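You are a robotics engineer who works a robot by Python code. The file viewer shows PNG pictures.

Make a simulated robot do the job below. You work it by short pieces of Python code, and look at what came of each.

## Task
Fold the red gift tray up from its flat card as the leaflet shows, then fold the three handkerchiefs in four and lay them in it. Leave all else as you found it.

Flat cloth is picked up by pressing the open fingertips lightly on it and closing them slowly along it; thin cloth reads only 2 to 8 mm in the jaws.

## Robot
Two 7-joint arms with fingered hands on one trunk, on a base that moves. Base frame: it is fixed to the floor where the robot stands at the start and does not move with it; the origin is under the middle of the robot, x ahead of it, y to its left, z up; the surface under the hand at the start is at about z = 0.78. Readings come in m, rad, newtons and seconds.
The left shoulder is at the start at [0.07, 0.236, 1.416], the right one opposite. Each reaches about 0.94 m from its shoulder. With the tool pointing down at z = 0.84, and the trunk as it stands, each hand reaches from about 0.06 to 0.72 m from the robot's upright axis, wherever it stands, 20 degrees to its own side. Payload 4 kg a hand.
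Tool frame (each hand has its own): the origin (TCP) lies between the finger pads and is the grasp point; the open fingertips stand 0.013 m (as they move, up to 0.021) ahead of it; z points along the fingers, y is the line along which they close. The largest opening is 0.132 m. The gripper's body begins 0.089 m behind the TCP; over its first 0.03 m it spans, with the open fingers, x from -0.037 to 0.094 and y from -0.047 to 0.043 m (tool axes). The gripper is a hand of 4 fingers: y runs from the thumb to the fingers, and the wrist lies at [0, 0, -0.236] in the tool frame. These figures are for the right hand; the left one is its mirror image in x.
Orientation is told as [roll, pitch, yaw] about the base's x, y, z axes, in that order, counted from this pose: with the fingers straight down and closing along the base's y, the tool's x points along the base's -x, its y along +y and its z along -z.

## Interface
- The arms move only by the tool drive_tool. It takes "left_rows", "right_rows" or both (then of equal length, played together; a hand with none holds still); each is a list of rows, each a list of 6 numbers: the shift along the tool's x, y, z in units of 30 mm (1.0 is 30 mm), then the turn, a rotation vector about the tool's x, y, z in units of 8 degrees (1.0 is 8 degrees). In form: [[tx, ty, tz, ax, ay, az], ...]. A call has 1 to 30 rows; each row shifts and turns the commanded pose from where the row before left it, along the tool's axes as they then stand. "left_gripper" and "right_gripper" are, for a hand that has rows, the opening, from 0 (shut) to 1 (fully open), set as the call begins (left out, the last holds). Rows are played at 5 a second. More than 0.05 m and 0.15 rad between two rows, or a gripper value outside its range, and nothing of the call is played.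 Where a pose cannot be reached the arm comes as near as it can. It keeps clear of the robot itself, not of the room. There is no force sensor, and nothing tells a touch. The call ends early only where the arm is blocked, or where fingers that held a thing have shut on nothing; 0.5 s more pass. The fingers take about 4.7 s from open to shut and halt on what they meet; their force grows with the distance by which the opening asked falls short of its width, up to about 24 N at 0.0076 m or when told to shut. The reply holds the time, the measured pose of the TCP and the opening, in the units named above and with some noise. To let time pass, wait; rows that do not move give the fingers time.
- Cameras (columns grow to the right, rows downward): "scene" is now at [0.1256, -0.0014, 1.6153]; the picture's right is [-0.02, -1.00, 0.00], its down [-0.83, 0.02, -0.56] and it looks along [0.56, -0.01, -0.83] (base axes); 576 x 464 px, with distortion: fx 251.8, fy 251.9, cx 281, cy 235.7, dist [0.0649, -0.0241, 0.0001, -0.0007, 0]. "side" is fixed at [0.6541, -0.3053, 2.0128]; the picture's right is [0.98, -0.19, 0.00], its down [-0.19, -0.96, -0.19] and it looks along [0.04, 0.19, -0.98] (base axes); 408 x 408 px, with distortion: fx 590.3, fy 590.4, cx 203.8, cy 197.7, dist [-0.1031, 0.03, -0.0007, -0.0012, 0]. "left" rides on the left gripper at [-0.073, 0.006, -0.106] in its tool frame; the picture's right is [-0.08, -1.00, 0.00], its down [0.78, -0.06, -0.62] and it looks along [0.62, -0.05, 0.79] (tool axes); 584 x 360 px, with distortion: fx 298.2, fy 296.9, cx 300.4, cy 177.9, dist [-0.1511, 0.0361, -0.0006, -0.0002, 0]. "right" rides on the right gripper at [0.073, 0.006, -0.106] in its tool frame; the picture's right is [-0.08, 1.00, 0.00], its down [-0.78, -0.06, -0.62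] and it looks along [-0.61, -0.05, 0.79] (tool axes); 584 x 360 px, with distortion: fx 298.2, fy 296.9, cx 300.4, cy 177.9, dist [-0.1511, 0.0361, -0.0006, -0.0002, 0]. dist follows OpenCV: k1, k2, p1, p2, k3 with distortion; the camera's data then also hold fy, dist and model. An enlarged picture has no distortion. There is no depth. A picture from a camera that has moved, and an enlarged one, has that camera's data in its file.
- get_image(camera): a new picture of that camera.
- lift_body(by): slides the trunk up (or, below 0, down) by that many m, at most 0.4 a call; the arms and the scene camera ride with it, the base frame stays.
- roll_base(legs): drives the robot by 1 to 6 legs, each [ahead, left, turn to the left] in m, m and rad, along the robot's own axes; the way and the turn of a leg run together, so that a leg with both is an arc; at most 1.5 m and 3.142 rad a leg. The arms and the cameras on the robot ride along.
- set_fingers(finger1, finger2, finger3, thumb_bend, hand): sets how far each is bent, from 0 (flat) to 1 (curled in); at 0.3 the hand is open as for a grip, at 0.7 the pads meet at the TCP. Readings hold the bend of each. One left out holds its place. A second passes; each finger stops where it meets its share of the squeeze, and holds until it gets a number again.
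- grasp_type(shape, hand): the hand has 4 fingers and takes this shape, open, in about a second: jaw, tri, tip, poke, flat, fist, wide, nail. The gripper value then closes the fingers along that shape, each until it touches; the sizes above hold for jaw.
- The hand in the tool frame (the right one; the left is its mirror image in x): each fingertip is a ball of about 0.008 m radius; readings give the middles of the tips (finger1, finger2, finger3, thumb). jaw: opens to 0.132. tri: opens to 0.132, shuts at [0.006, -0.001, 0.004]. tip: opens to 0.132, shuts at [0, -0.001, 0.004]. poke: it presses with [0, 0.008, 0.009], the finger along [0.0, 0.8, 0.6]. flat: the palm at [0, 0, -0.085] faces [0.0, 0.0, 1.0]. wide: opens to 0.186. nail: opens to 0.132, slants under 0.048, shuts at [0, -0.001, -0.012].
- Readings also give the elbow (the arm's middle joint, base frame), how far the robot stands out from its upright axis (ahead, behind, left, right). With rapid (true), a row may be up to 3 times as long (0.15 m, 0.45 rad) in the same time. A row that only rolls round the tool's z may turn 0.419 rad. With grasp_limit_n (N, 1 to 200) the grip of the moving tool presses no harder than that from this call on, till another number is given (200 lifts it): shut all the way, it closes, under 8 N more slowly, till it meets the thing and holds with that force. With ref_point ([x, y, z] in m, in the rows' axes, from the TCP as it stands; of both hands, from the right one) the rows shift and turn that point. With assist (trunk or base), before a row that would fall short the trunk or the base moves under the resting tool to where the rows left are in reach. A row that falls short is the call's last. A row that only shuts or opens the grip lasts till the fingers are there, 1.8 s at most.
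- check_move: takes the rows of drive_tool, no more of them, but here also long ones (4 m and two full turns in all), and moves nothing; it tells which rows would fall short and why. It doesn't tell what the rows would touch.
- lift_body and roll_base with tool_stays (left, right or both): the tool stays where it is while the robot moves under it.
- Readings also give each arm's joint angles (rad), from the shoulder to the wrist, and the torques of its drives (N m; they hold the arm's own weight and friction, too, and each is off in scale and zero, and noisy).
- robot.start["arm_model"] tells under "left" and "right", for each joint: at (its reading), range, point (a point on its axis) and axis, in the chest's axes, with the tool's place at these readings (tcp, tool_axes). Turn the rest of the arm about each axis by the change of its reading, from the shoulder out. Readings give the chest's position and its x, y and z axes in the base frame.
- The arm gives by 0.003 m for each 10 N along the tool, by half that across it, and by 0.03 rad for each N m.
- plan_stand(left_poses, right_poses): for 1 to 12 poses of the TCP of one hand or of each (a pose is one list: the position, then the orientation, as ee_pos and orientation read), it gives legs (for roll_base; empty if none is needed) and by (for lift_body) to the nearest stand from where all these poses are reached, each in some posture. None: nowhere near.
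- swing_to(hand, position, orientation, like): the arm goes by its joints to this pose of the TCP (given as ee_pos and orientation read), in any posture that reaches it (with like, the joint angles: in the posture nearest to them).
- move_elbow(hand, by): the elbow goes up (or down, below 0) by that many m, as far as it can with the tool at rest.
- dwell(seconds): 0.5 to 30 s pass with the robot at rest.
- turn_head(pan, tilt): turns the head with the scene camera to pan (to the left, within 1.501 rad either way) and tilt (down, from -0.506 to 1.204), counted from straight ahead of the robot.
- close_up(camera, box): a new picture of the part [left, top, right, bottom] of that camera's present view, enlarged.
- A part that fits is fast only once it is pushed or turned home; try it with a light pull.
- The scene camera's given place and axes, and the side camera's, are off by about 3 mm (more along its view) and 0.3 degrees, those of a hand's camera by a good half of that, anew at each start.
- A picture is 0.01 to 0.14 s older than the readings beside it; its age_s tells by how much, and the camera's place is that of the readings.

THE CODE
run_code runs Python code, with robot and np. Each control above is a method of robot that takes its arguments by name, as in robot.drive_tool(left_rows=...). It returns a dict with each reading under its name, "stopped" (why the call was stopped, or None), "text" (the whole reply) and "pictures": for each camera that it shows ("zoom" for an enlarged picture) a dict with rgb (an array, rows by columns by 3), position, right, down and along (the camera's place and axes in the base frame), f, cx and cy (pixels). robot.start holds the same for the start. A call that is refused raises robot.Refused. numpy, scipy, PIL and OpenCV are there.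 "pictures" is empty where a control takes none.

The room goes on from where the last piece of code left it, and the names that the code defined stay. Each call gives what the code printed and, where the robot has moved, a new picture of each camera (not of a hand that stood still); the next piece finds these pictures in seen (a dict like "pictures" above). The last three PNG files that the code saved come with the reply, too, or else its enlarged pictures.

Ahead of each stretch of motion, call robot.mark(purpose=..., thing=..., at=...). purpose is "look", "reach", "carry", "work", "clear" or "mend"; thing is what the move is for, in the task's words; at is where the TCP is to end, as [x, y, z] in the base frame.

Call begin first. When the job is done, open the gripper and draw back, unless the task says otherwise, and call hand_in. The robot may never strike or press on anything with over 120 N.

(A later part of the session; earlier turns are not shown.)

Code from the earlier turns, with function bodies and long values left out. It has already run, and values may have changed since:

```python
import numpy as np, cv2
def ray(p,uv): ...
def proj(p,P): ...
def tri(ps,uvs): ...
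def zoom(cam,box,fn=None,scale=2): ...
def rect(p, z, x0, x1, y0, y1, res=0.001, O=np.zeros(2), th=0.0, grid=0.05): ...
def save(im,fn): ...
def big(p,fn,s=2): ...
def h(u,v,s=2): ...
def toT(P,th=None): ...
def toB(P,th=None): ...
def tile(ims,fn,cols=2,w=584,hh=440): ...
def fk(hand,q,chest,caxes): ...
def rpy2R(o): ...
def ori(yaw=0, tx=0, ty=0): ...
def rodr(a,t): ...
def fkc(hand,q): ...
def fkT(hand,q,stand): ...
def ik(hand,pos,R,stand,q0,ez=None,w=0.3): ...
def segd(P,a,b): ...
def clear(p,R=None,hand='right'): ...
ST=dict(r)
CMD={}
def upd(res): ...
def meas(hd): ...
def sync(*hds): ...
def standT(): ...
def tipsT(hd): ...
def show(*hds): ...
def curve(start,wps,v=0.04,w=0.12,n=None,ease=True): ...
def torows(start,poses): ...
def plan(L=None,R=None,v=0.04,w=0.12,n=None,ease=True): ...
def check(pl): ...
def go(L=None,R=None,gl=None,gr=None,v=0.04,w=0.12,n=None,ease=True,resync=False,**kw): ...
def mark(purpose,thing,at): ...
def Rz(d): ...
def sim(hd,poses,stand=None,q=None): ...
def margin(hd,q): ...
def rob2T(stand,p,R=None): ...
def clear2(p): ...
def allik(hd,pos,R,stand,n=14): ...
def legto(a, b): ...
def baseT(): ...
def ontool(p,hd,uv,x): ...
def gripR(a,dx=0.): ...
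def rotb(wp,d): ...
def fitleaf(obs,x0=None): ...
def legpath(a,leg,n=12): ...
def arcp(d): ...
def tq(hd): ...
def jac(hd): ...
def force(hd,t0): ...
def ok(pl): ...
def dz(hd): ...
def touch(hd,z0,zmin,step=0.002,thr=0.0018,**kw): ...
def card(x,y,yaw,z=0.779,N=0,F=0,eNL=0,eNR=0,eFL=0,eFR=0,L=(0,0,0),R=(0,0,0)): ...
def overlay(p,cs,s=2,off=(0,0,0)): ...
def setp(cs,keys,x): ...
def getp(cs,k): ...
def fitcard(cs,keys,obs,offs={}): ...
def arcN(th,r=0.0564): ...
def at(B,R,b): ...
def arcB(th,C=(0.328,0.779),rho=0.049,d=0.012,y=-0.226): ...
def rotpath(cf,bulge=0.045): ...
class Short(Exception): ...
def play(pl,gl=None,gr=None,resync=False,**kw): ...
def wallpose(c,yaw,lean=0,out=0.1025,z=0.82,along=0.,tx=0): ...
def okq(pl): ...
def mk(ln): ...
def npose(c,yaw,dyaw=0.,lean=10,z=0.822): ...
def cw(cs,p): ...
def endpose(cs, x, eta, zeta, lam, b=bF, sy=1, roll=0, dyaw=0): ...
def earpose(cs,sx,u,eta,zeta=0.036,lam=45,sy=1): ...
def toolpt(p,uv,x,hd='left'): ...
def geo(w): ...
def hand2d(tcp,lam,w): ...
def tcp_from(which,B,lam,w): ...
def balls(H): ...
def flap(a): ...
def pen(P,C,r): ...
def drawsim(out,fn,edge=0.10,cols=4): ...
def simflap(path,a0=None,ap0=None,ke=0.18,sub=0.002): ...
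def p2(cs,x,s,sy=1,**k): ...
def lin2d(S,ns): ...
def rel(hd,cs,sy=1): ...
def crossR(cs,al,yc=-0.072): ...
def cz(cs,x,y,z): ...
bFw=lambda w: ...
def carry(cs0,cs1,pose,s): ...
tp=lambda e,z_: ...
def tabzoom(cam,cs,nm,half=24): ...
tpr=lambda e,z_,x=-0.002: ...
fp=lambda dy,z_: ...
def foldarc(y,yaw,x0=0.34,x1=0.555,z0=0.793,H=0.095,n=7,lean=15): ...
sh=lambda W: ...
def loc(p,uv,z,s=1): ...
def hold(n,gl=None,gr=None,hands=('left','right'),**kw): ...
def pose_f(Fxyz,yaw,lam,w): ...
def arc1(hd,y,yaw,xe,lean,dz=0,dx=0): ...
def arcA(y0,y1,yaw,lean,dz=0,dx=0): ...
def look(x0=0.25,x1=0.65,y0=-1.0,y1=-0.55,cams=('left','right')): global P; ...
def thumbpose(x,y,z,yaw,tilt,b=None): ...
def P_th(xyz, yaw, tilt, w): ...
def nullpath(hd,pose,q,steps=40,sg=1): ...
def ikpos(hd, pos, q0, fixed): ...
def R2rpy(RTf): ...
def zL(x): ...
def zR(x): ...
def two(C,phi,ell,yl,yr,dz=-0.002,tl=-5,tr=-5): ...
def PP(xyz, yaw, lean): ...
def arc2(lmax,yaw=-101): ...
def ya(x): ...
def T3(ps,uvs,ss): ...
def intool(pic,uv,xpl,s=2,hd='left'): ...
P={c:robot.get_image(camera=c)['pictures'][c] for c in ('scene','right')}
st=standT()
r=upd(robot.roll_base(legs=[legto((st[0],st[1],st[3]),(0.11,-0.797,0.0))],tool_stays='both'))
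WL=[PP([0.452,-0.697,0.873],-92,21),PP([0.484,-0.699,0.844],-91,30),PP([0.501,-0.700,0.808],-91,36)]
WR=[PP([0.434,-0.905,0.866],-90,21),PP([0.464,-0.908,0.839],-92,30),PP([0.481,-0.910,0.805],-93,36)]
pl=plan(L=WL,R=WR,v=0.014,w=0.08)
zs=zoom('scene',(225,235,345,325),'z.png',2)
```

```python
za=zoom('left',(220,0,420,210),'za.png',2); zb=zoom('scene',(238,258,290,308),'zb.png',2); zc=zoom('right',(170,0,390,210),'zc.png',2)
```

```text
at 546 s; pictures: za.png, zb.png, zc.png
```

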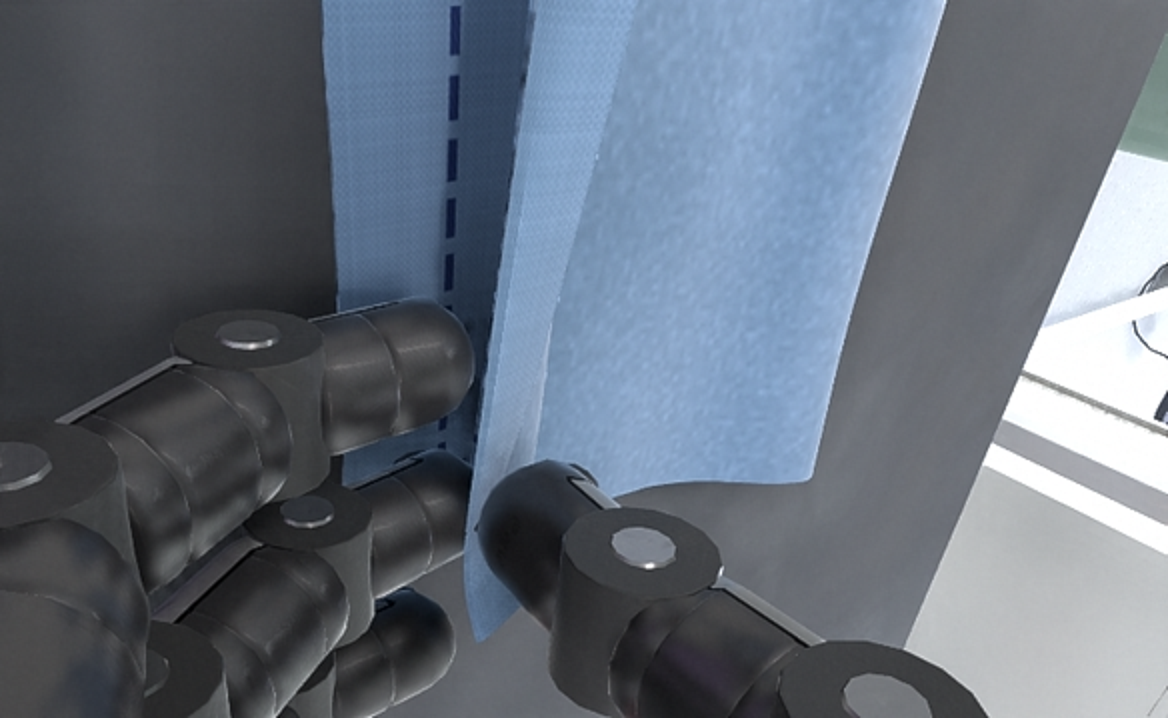

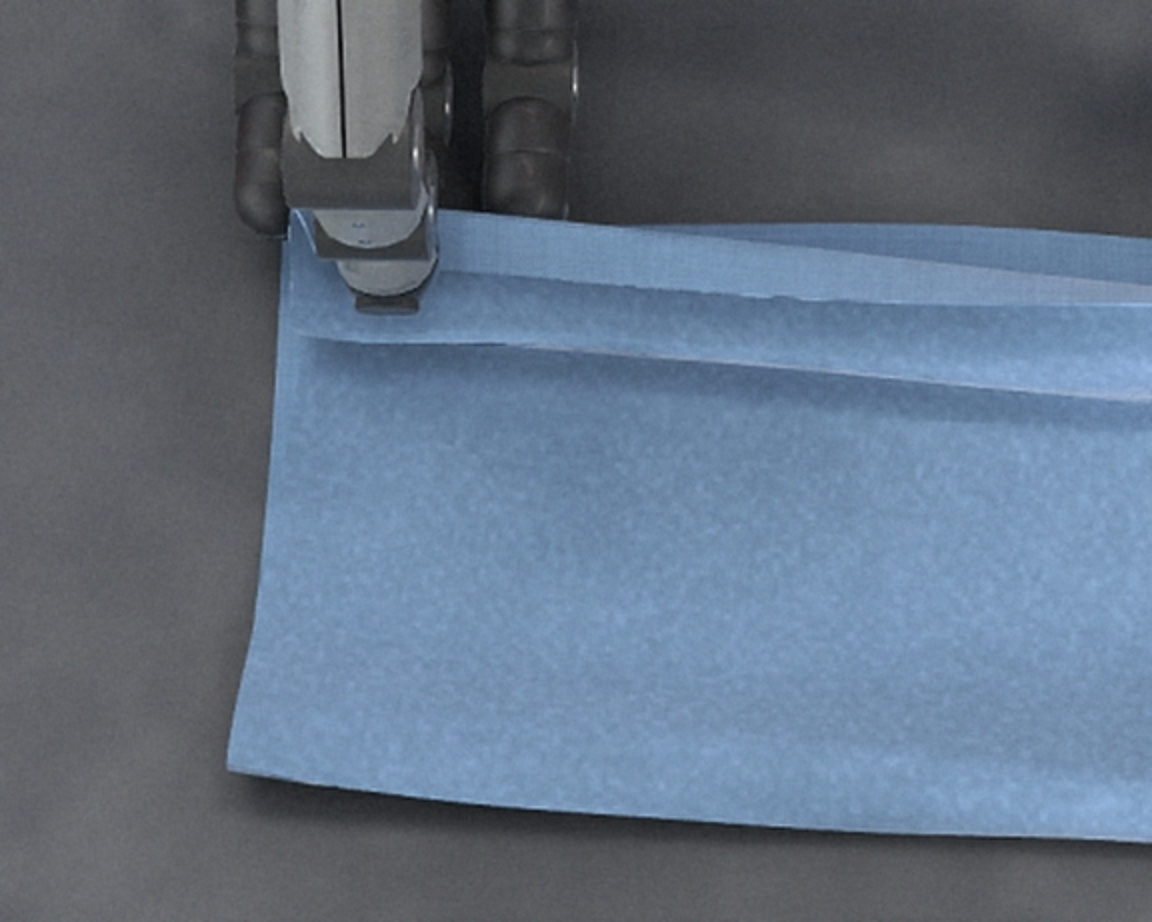

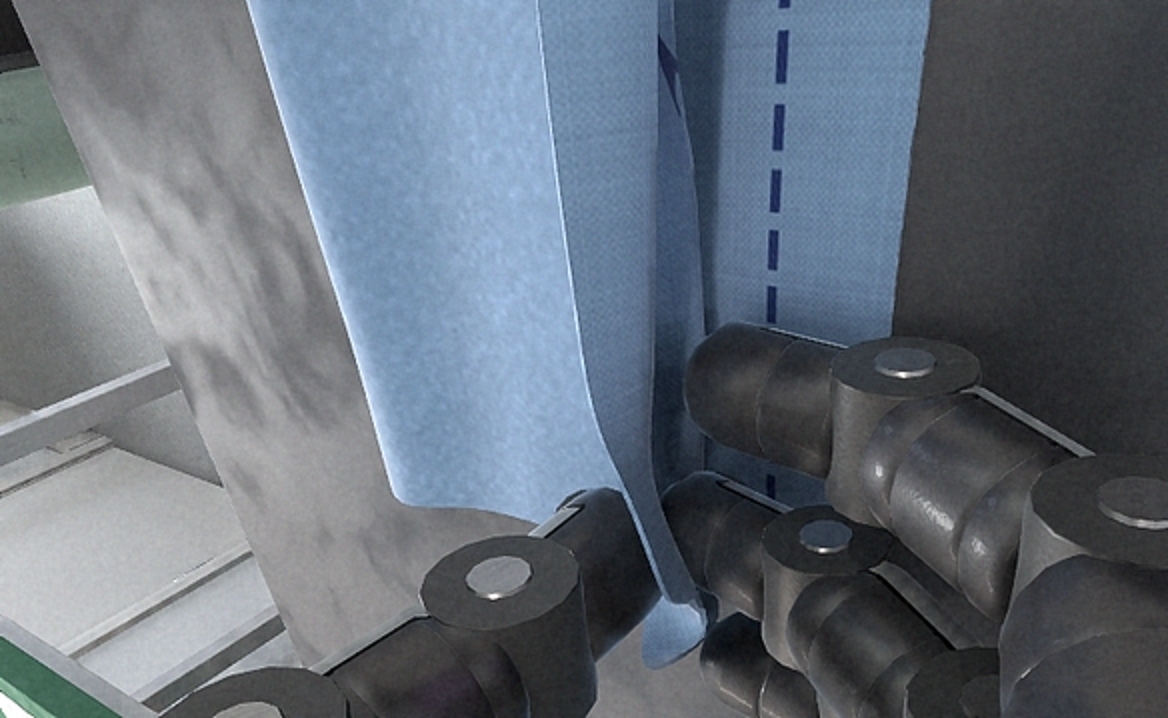

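```python
print('fold L',T3([zb,za],[(228,769),(812,480)],[2,2]))
print('fold R',T3([zs,zc],[(937,708),(397,498)],[2,2]))
print('cuff corner L',T3([zb,za],[(290,211),(478,640)],[2,2]))
print('corner R',T3([zs,zc],[(932,432),(650,665)],[2,2]))
print('far hem L',loc(za,(322,5),0.780,2),loc(za,(338,300),0.780,2),' R',loc(zc,(930,5),0.7765,2),loc(zc,(893,330),0.7765,2))
print('ridge',[np.round(loc(zb,(310,338),zz,2),4) for zz in (0.79,0.80)])
print(np.round(tipsT('left'),4)); print(np.round(tipsT('right'),4))
```

```text
fold L (array([ 0.4084, -0.6787,  0.7905]), array([0.0039, 0.0039]))
fold R (array([ 0.3908, -0.9337,  0.783 ]), array([0.0031, 0.0031]))
cuff corner L (array([ 0.5059, -0.6865,  0.805 ]), array([0.0034, 0.0034]))
corner R (array([ 0.4785, -0.9331,  0.8055]), array([0.0008, 0.0008]))
far hem L [ 0.5154 -0.7614  0.78  ] [ 0.5152 -0.728   0.78  ]  R [ 0.5074 -0.8522  0.7765] [ 0.5043 -0.8881  0.7765]
ridge [array([ 0.4844, -0.6921,  0.79  ]), array([ 0.4813, -0.6934,  0.8   ])]
[[ 0.5148 -0.7247  0.7973]
 [ 0.5092 -0.7014  0.7974]
 [ 0.5153 -0.6785  0.7969]
 [ 0.4999 -0.7023  0.8105]]
[[ 0.496  -0.8885  0.7944]
 [ 0.4872 -0.9108  0.7962]
 [ 0.4932 -0.9338  0.7949]
 [ 0.4801 -0.9097  0.809 ]]
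at 546 s; pictures: none, as the robot has not moved
```

```python
mark('mend','blue handkerchief',(0.49,-0.80,0.81))
WL=[PP([0.478,-0.699,0.842],-92,30),PP([0.44,-0.697,0.878],-93,23),PP([0.412,-0.695,0.886],-94,20)]
WR=[PP([0.460,-0.908,0.836],-91,30),PP([0.424,-0.905,0.872],-89,23),PP([0.398,-0.903,0.880],-88,20)]
pl=plan(L=WL,R=WR,v=0.018,w=0.08)
aL=curve(pl['left'][-1],[PP([0.44,-0.697,0.862],-93,25),PP([0.472,-0.699,0.832],-92,31),PP([0.498,-0.700,0.807],-91,36)],n=10)
aR=curve(pl['right'][-1],[PP([0.425,-0.905,0.858],-89,25),PP([0.457,-0.908,0.829],-91,31),PP([0.484,-0.910,0.804],-93,36)],n=10)
pl['left']+=aL; pl['right']+=aR
print(len(pl['left']),okq(pl))
try: play(pl)
except Short as e: print(e)
show(); print(ST['left_bend'],ST['right_bend'])
look(0.3,0.62,-1.05,-0.55); zs=zoom('scene',(225,235,345,325),'z.png',2)
```

```text
18 (True, '')
t 549.9 stopped None stand [ 0.11  -0.798  1.417  0.   ]
left T [ 0.5037 -0.7014  0.8092] d [ 2.2 -1.4 -0.9] dR [-0.2 -0.  -0.1] z [-0.59  0.01 -0.81] y [ 0.81 -0.02 -0.59] w 0.0148 fingers
   q [ 1.13 -0.05 -2.21  0.66 -1.3   0.61  2.29] tq [13.7  -1.18  3.86 -2.69 -1.03  0.33 -0.14] elb [ 0.48 -0.61  1.25]
right T [ 0.4888 -0.91    0.8059] d [ 1.3  0.2 -1.2] dR [ 0.3 -0.1  0.1] z [-0.59  0.03 -0.81] y [ 0.81 -0.04 -0.59] w 0.0157 fingers
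   q [ 1.11  0.09 -2.06  0.83 -1.3   0.47  2.37] tq [19.35 -0.8   3.68 -0.57 -1.09  0.23 -0.05] elb [ 0.48 -1.04  1.25]
[0.66, 0.67, 0.66, 0.7] [0.66, 0.68, 0.66, 0.71]
at 550 s; pictures: scene, right, side, h.png, r.png, z.png
```

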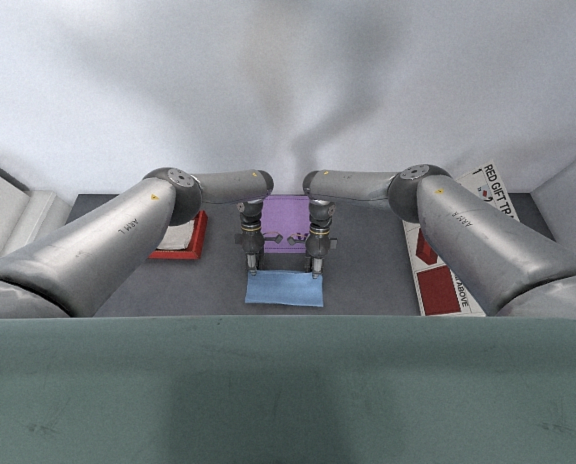

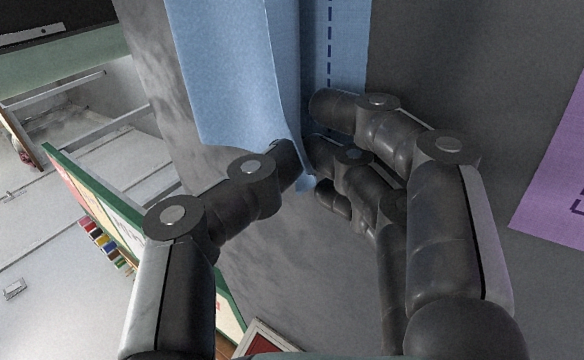

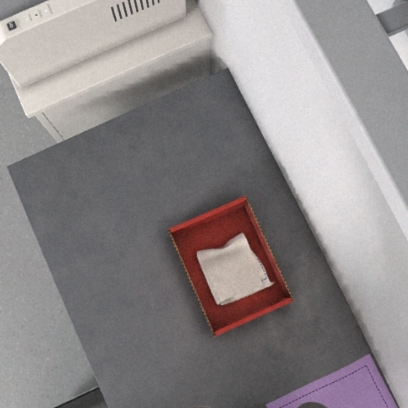

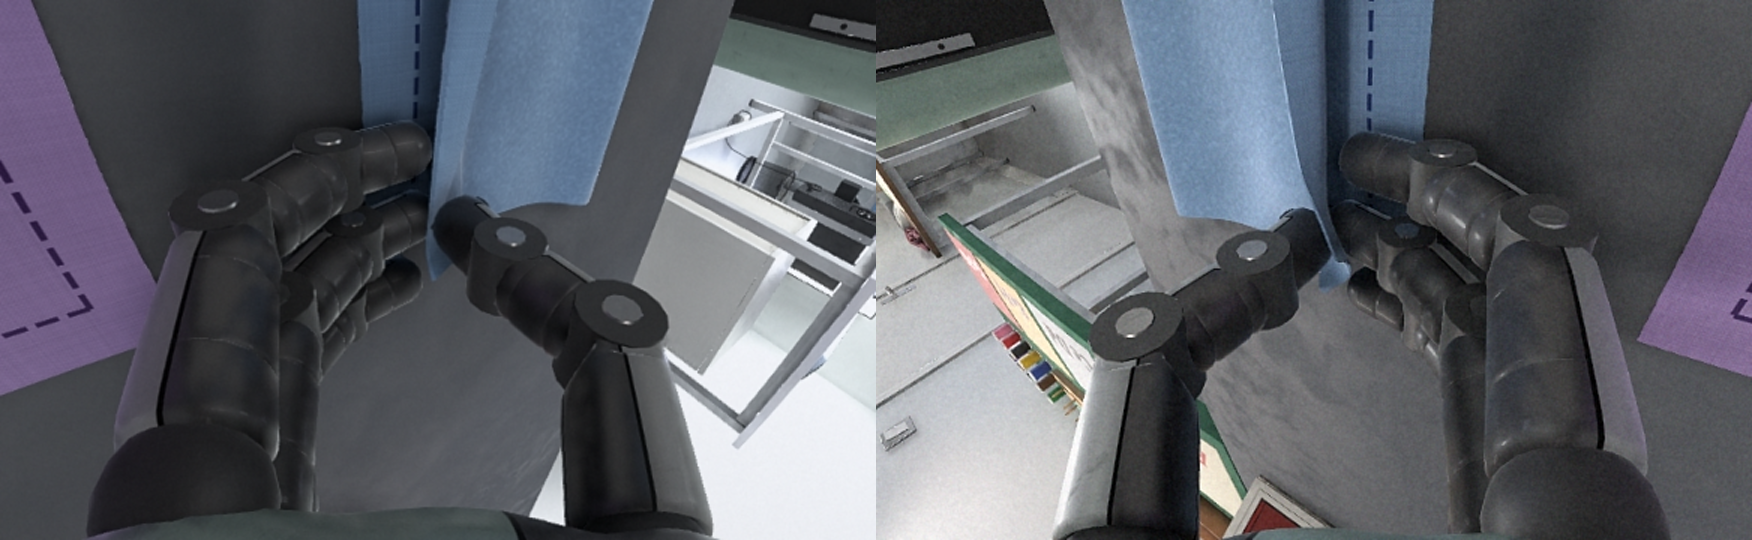

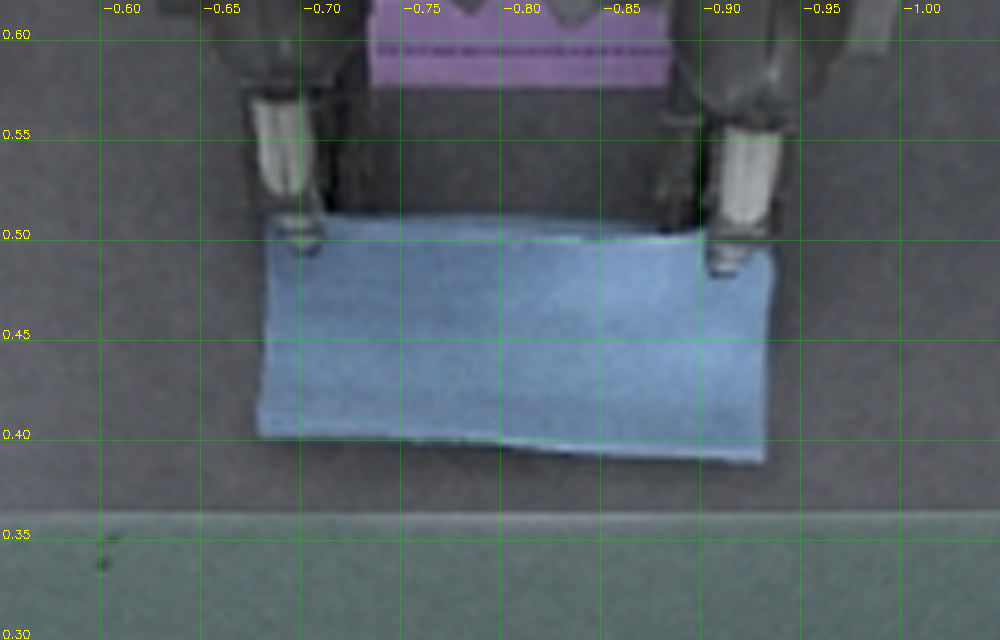

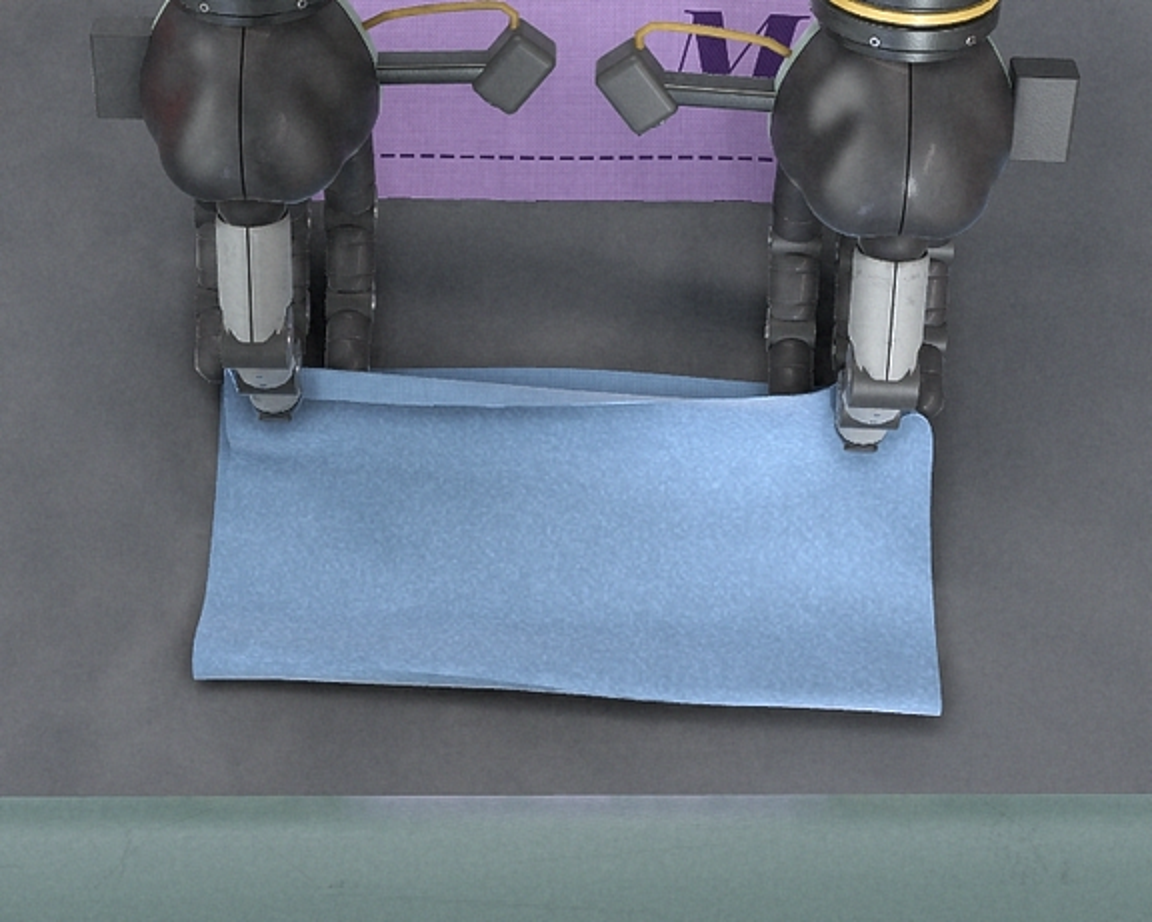

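```python
aL=curve(CMD['left'],[PP([0.513,-0.700,0.812],-91,27)],n=7,ease=False); aR=curve(CMD['right'],[PP([0.499,-0.911,0.809],-93,27)],n=7,ease=False)
bL=curve(aL[-1],[PP([0.518,-0.695,0.835],-92,18),PP([0.50,-0.66,0.875],-110,3)],n=7); bR=curve(aR[-1],[PP([0.504,-0.916,0.832],-92,18),PP([0.49,-0.95,0.875],-70,3)],n=7)
pl={'left':aL+bL,'right':aR+bR}; print(okq(pl))
mark('clear','blue handkerchief',(0.5,-0.8,0.875))
try: play(pl,gl=0.05/0.132,gr=0.05/0.132)
except Short as e: print(e)
show()
look(0.3,0.62,-1.05,-0.55); zs=zoom('scene',(225,235,345,325),'z.png',2)
```

```text
(True, '')
t 553.2 stopped None stand [ 0.109 -0.797  1.417  0.   ]
left T [ 0.5015 -0.6604  0.8793] d [ 0.4 -0.  -0.1] dR [-0.1  0.1  0. ] z [-0.05  0.02 -1.  ] y [ 0.94 -0.34 -0.05] w 0.049 jaw
   q [ 1.36  0.49 -2.05  1.83 -1.07 -0.29  2.53] tq [11.88  0.27  9.38  2.38  0.02  0.27 -0.16] elb [ 0.48 -0.42  1.34]
right T [ 0.4912 -0.9494  0.8795] d [0.  0.1 0.1] dR [ 0.2 -0.1  0.2] z [-0.05 -0.01 -1.  ] y [ 0.94  0.34 -0.05] w 0.0493 jaw
   q [ 1.33  0.55 -2.03  1.87 -1.09 -0.32  2.5 ] tq [16.37  0.92  6.54  2.15  0.05 -0.07  0.05] elb [ 0.47 -1.19  1.33]
at 553 s; pictures: scene, right, left, side, h.png, r.png, z.png
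```

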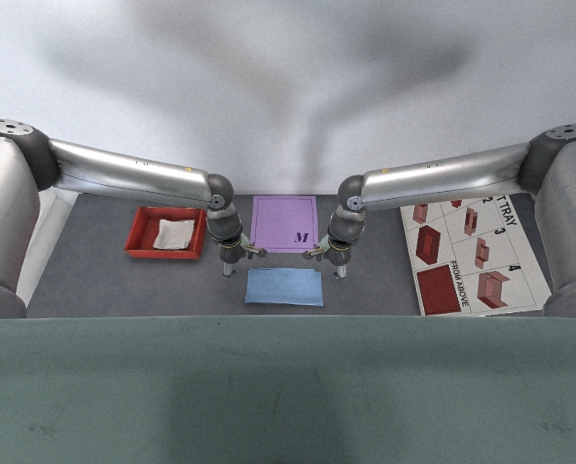

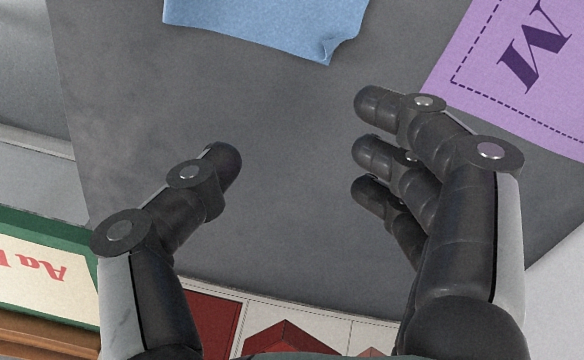

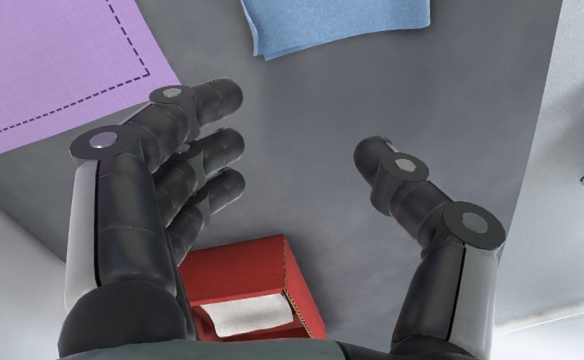

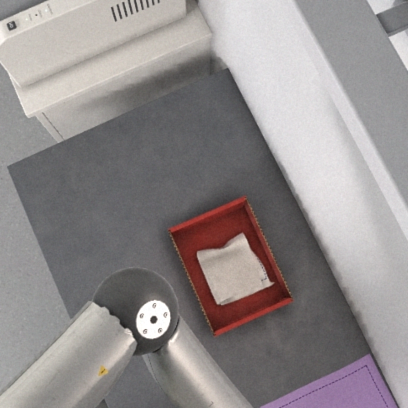

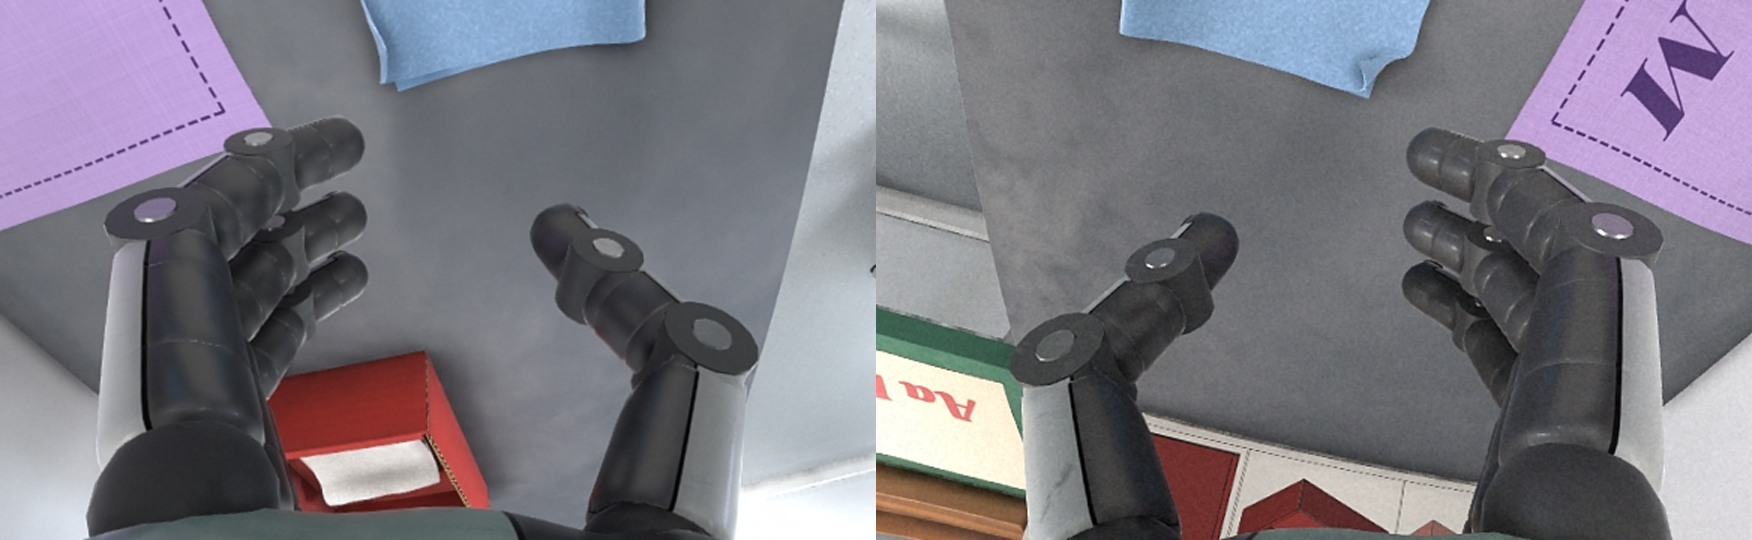

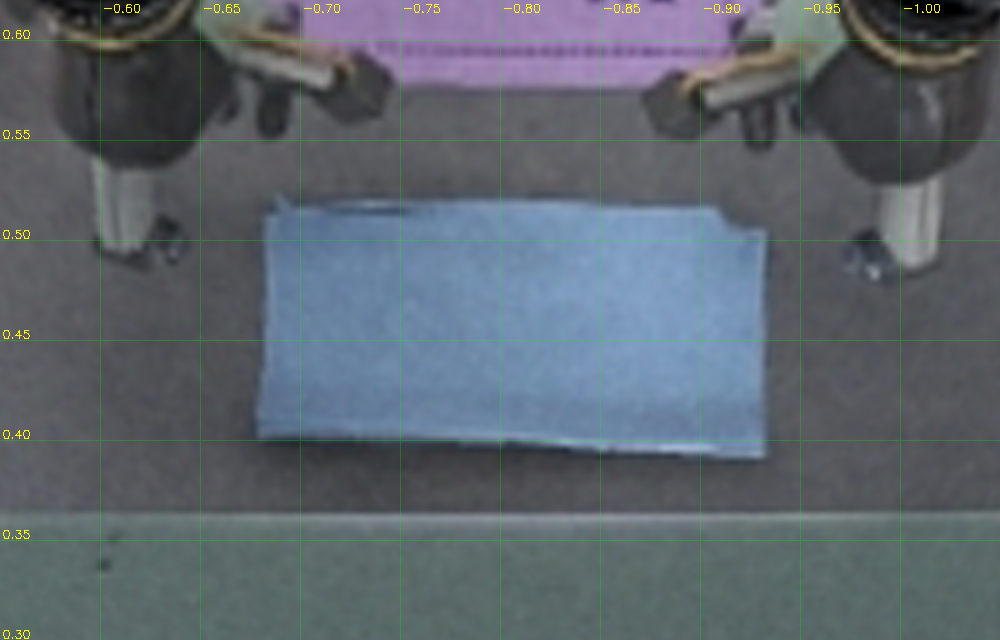

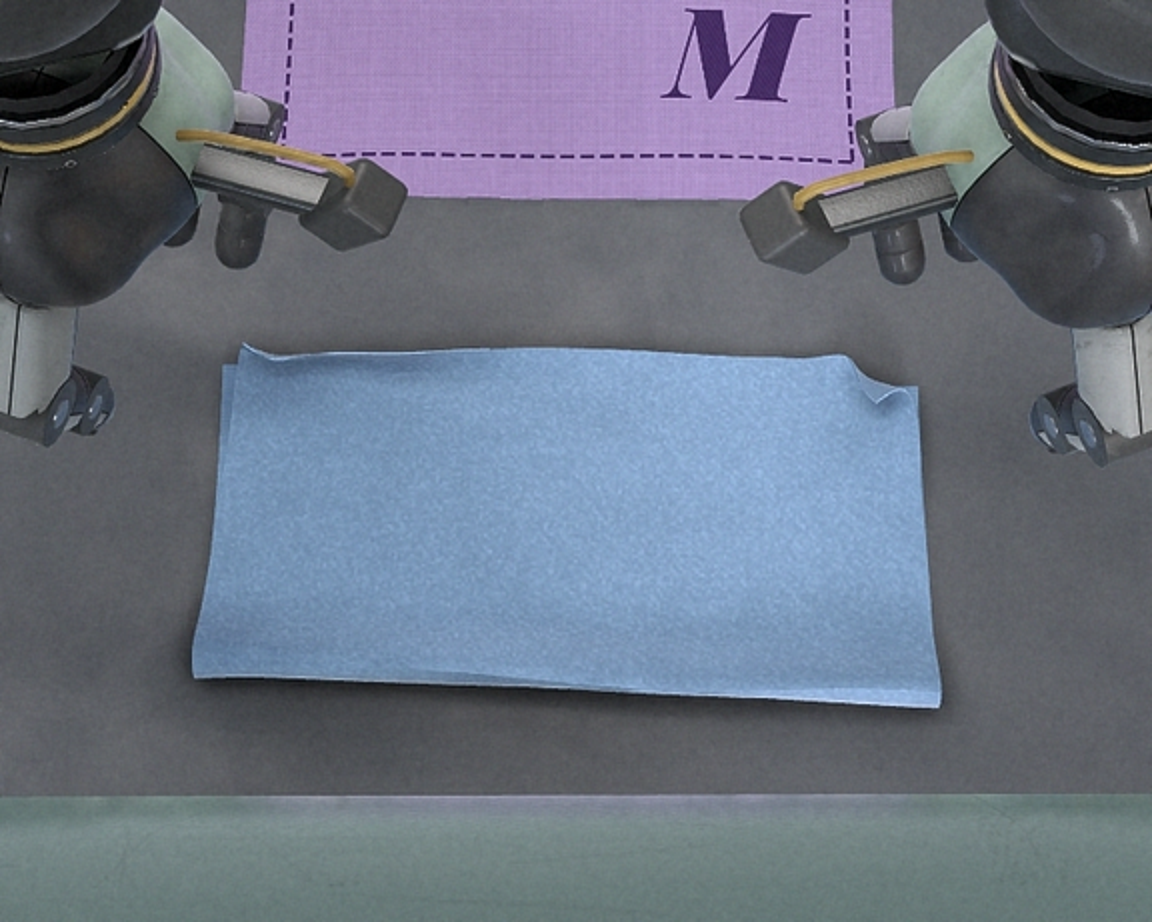

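```python
for nm,uv,zz in (('BL',(398,91),0.780),('TL',(381,82),0.788),('foldL',(645,38),0.786),('midL',(520,55),0.783)): print(nm,np.round(loc(P['left'],uv,zz,1.5),4))
for nm,uv,zz in (('BR',(1369-876,97),0.7765),('foldR',(1120-876,35),0.783),('midR',(1250-876,62),0.779)): print(nm,np.round(loc(P['right'],uv,zz,1.5),4))
def turnrows(C0,ph0,C1,ph1,ell,N=21,yl1=-102):
    rl=[];rr=[]
    for i in range(1,N+1):
        u=min(1,i/(N-1)); u=u*u*(3-2*u)*0.5+u*0.5
        C=np.array(C0)+(np.array(C1)-np.array(C0))*u; ph=ph0+(ph1-ph0)*u
        tl=np.interp(i,[0,N-7,N-4,N],[-5,-5,6,24])
        a,b=two(C,ph,ell+0.002*u,ph-180+(yl1-(ph1-180))*u,ph,tl=tl,dz=-0.0018)
        rl.append(a);rr.append(b)
    return rl,rr
rl,rr=turnrows((0.461,-0.803),-1.5,(0.408,-0.735),80,0.196)
stand=(0.025,-0.797,1.416,0)
for hd,rows_ in (('left',rl),('right',rr)):
    for q,ep,er,pts in sim(hd,rows_[::4],stand): print(hd,np.round(q,2),round(ep,4),round(er,3),np.round(pts[3],2))
for i in range(12,21): a=rl[i]; print(i,np.round(a[0]+a[1]@np.array([0,-0.0285,0.004]),3))
```

```text
BL [ 0.5163 -0.6795  0.78  ]
TL [ 0.5208 -0.6875  0.788 ]
foldL [ 0.4052 -0.6752  0.786 ]
midL [ 0.46   -0.6806  0.783 ]
BR [ 0.5013 -0.9361  0.7765]
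foldR [ 0.3867 -0.9366  0.783 ]
midR [ 0.4452 -0.9351  0.779 ]
left [ 1.3   0.23 -2.26  1.46 -0.88 -0.22  1.28] 0.0 0.0 [ 0.42 -0.51  1.3 ]
left [ 1.26  0.3  -2.22  1.57 -0.92 -0.3   1.54] 0.0 0.0 [ 0.41 -0.48  1.29]
left [ 1.18  0.36 -2.15  1.68 -0.98 -0.41  1.89] 0.0 0.0 [ 0.39 -0.46  1.27]
left [ 1.1   0.39 -2.09  1.76 -1.02 -0.5   2.27] 0.0 0.0 [ 0.38 -0.46  1.25]
left [ 0.94  0.48 -2.03  1.89 -0.88 -0.84  2.45] 0.0 0.0 [ 0.34 -0.43  1.22]
left [ 1.01  0.32 -2.46  1.93 -0.26 -1.21  2.47] 0.0 0.0 [ 0.36 -0.47  1.22]
right [ 1.28  0.27 -2.24  1.49 -0.89 -0.25  1.23] 0.0 0.0 [ 0.41 -1.1   1.3 ]
right [ 1.31  0.2  -2.29  1.42 -0.86 -0.2   1.01] 0.0 0.0 [ 0.42 -1.08  1.31]
right [ 1.33  0.08 -2.35  1.33 -0.8  -0.12  0.73] 0.0 0.0 [ 0.42 -1.04  1.31]
right [ 1.35 -0.06 -2.43  1.21 -0.75 -0.03  0.45] 0.0 0.0 [ 0.42 -0.99  1.32]
right [ 1.34 -0.19 -2.48  1.11 -0.71  0.05  0.22] 0.0 0.0 [ 0.41 -0.95  1.32]
right [ 1.34 -0.26 -2.52  1.06 -0.69  0.09  0.12] 0.0 0.0 [ 0.41 -0.93  1.32]
12 [ 0.3   -0.665  0.792]
13 [ 0.29  -0.672  0.792]
14 [ 0.281 -0.678  0.788]
15 [ 0.274 -0.685  0.784]
16 [ 0.268 -0.691  0.781]
17 [ 0.263 -0.697  0.776]
18 [ 0.26  -0.702  0.772]
19 [ 0.259 -0.707  0.768]
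20 [ 0.26  -0.707  0.764]
at 553 s; pictures: none, as the robot has not moved
```

```python
mark('reach','blue handkerchief',(0.46,-0.80,0.79))
st=standT()
upd(robot.roll_base(legs=[legto((st[0],st[1],st[3]),(0.028,-0.797,0))])); sync()
C0=(0.459,-0.8045)
Sh=two(C0,-1.0,0.196,-181,-1,dz=0.025); Sm=two(C0,-1.0,0.196,-181,-1,dz=0.004); S0=two(C0,-1.0,0.196,-181,-1,dz=-0.0018)
pl=plan(L=[Sh[0],Sm[0]],R=[Sh[1],Sm[1]],v=0.018,w=0.14)
pl['left']+=[S0[0]]*2; pl['right']+=[S0[1]]*2
print(len(pl['left']),okq(pl))
try: play(pl,gl=0.04/0.132,gr=0.035/0.132,grasp_limit_n=200)
except Short as e: print(e)
show(); print(np.round(tipsT('left'),4),np.round(tipsT('right'),4))
look(0.28,0.62,-1.05,-0.55)
```

```text
14 (True, '')
t 558.1 stopped None stand [ 0.026 -0.797  1.416 -0.004]
left T [ 0.4634 -0.6809  0.7962] d [ 2.2 -1.3  1.4] dR [-0.5  0.1 -0. ] z [-0.    0.08 -1.  ] y [-0.02 -1.   -0.08] w 0.0403 jaw
   q [ 1.27  0.26 -2.2   1.46 -0.92 -0.24  1.22] tq [11.89  0.95  6.39  0.72 -0.14 -0.06 -0.19] elb [ 0.41 -0.5   1.3 ]
right T [ 0.4496 -0.9311  0.7934] d [1.8 0.8 0.9] dR [ 0.1  0.2 -0. ] z [-0.01 -0.09 -1.  ] y [ 0.02  1.   -0.09] w 0.0354 jaw
   q [ 1.26  0.3  -2.19  1.51 -0.93 -0.29  1.24] tq [16.99  0.35  5.26  1.13  0.04 -0.08 -0.02] elb [ 0.41 -1.11  1.29]
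[[ 0.4401 -0.7085  0.789 ]
 [ 0.4623 -0.7073  0.7889]
 [ 0.4865 -0.7079  0.7893]
 [ 0.4643 -0.6512  0.7954]] [[ 0.427  -0.9066  0.7867]
 [ 0.4497 -0.9067  0.786 ]
 [ 0.4733 -0.9067  0.7865]
 [ 0.4491 -0.9578  0.7921]]
at 558 s; pictures: scene, right, left, side, h.png, r.png
```

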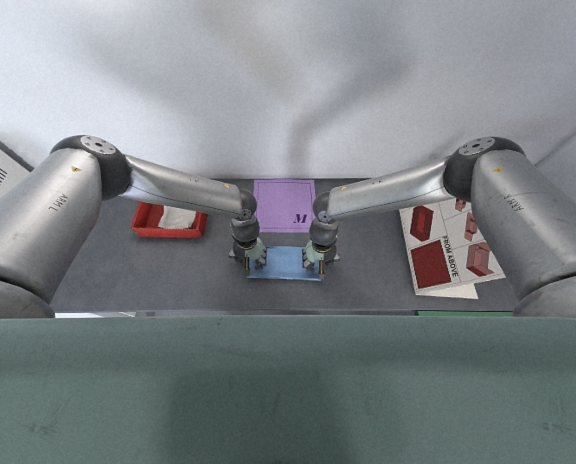

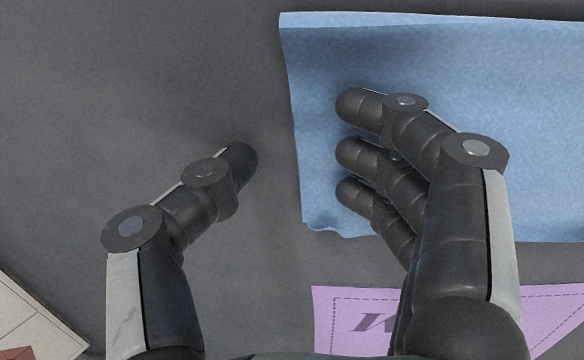

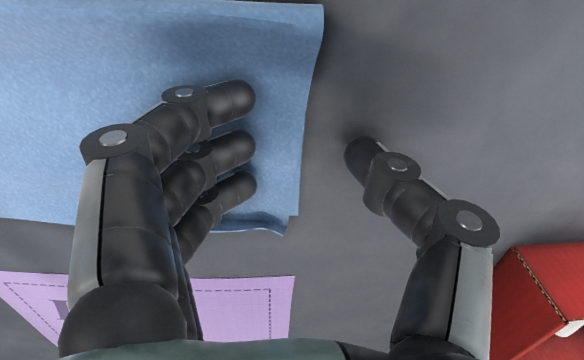

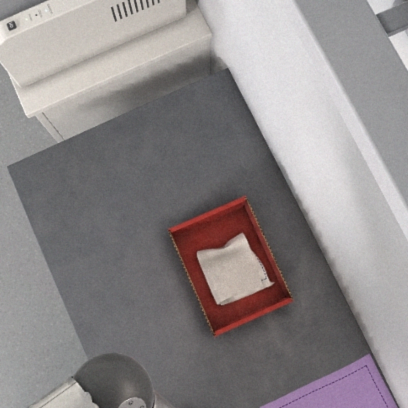

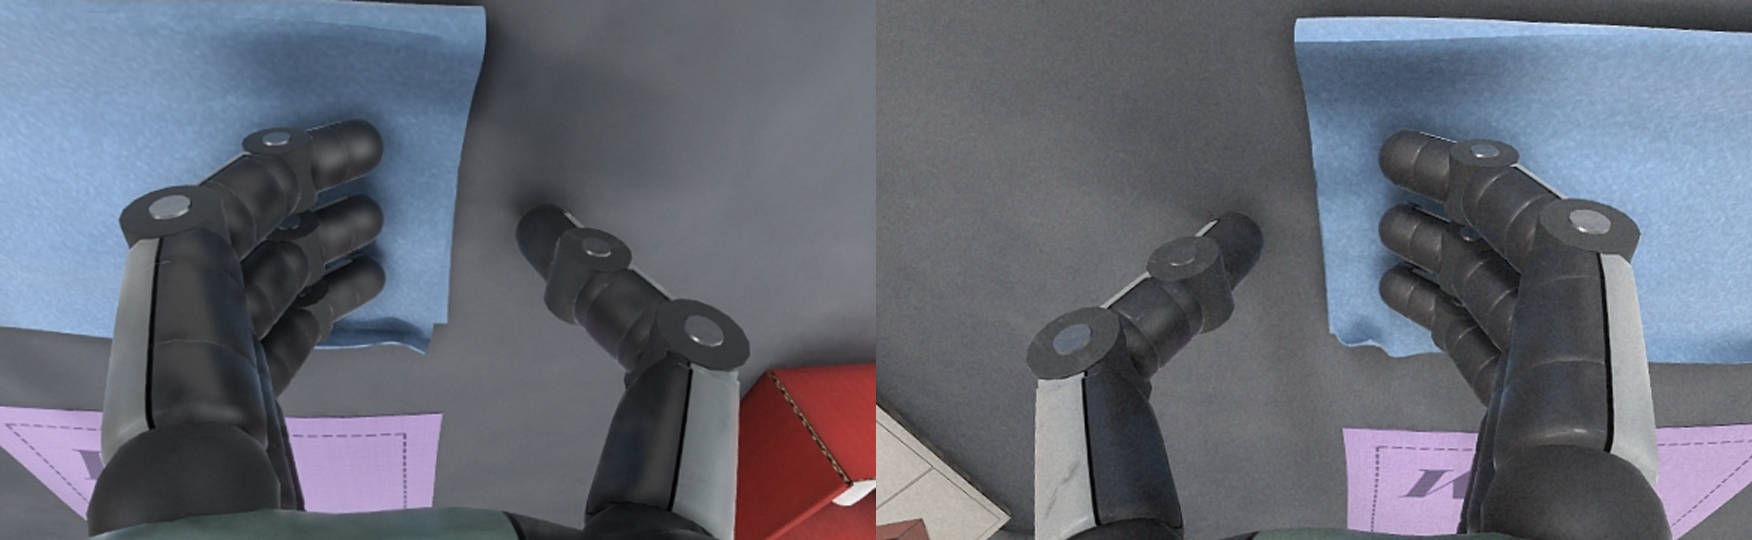

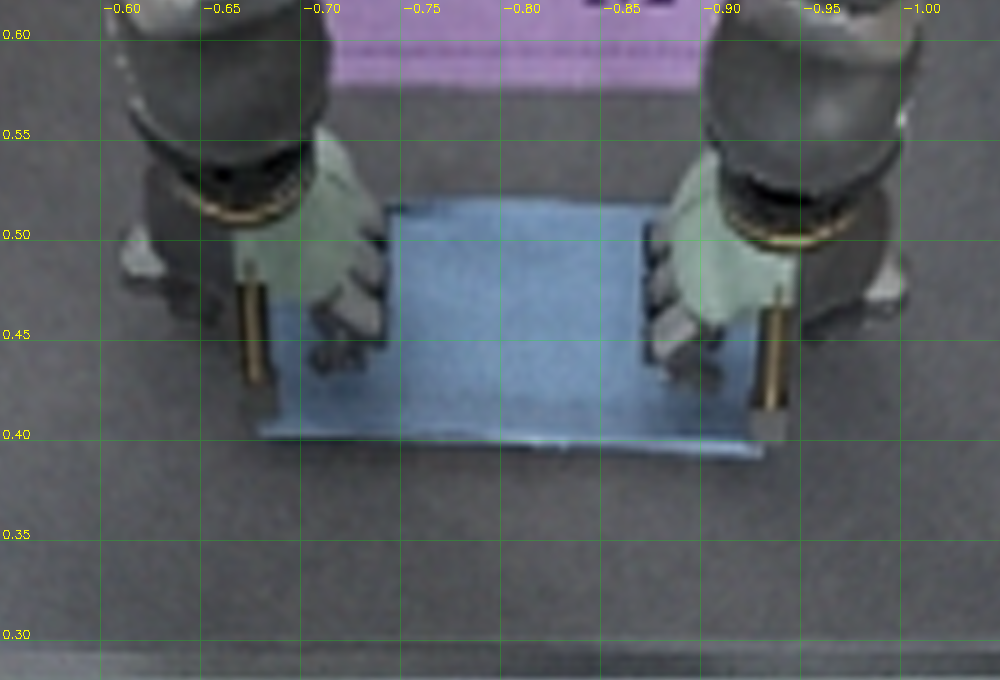

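```python
rl,rr=turnrows(C0,-1.0,(0.4065,-0.735),80,0.196,N=22)
pl={'left':rl,'right':rr}; print(okq(pl))
mark('work','blue handkerchief',rl[-1][0])
try: play(pl)
except Short as e: print(e)
show(); print(np.round(tipsT('left'),4),np.round(tipsT('right'),4))
look(0.26,0.62,-1.0,-0.5)
```

```text
(True, '')
t 563.0 stopped None stand [ 0.026 -0.797  1.416 -0.004]
left T [ 0.2848 -0.7126  0.7814] d [ 2.4 -0.5  2.6] dR [-0.1 -0.4  0.2] z [ 0.4  -0.08 -0.91] y [ 0.89 -0.19  0.41] w 0.0403 jaw
   q [ 0.99  0.35 -2.45  1.94 -0.17 -1.24  2.36] tq [ 5.82  0.78  3.53  7.   -0.07  0.69 -0.18] elb [ 0.36 -0.46  1.21]
right T [ 0.5206 -0.7604  0.7935] d [1.5 1.1 0.6] dR [-0.2  0.   0.1] z [ 0.09 -0.02 -1.  ] y [-0.98  0.17 -0.09] w 0.0351 jaw
   q [ 1.2  -0.13 -2.16  1.01 -0.92 -0.13 -0.16] tq [17.22 -3.22  4.86  0.13  0.06 -0.11  0.07] elb [ 0.4  -0.96  1.28]
[[ 0.3076 -0.7407  0.7886]
 [ 0.3123 -0.7177  0.7872]
 [ 0.3167 -0.6959  0.7887]
 [ 0.2598 -0.707   0.7664]] [[ 0.4929 -0.7789  0.7867]
 [ 0.4965 -0.7565  0.786 ]
 [ 0.5002 -0.7333  0.7865]
 [ 0.5469 -0.765   0.7922]]
at 563 s; pictures: scene, right, left, side, h.png, r.png
```

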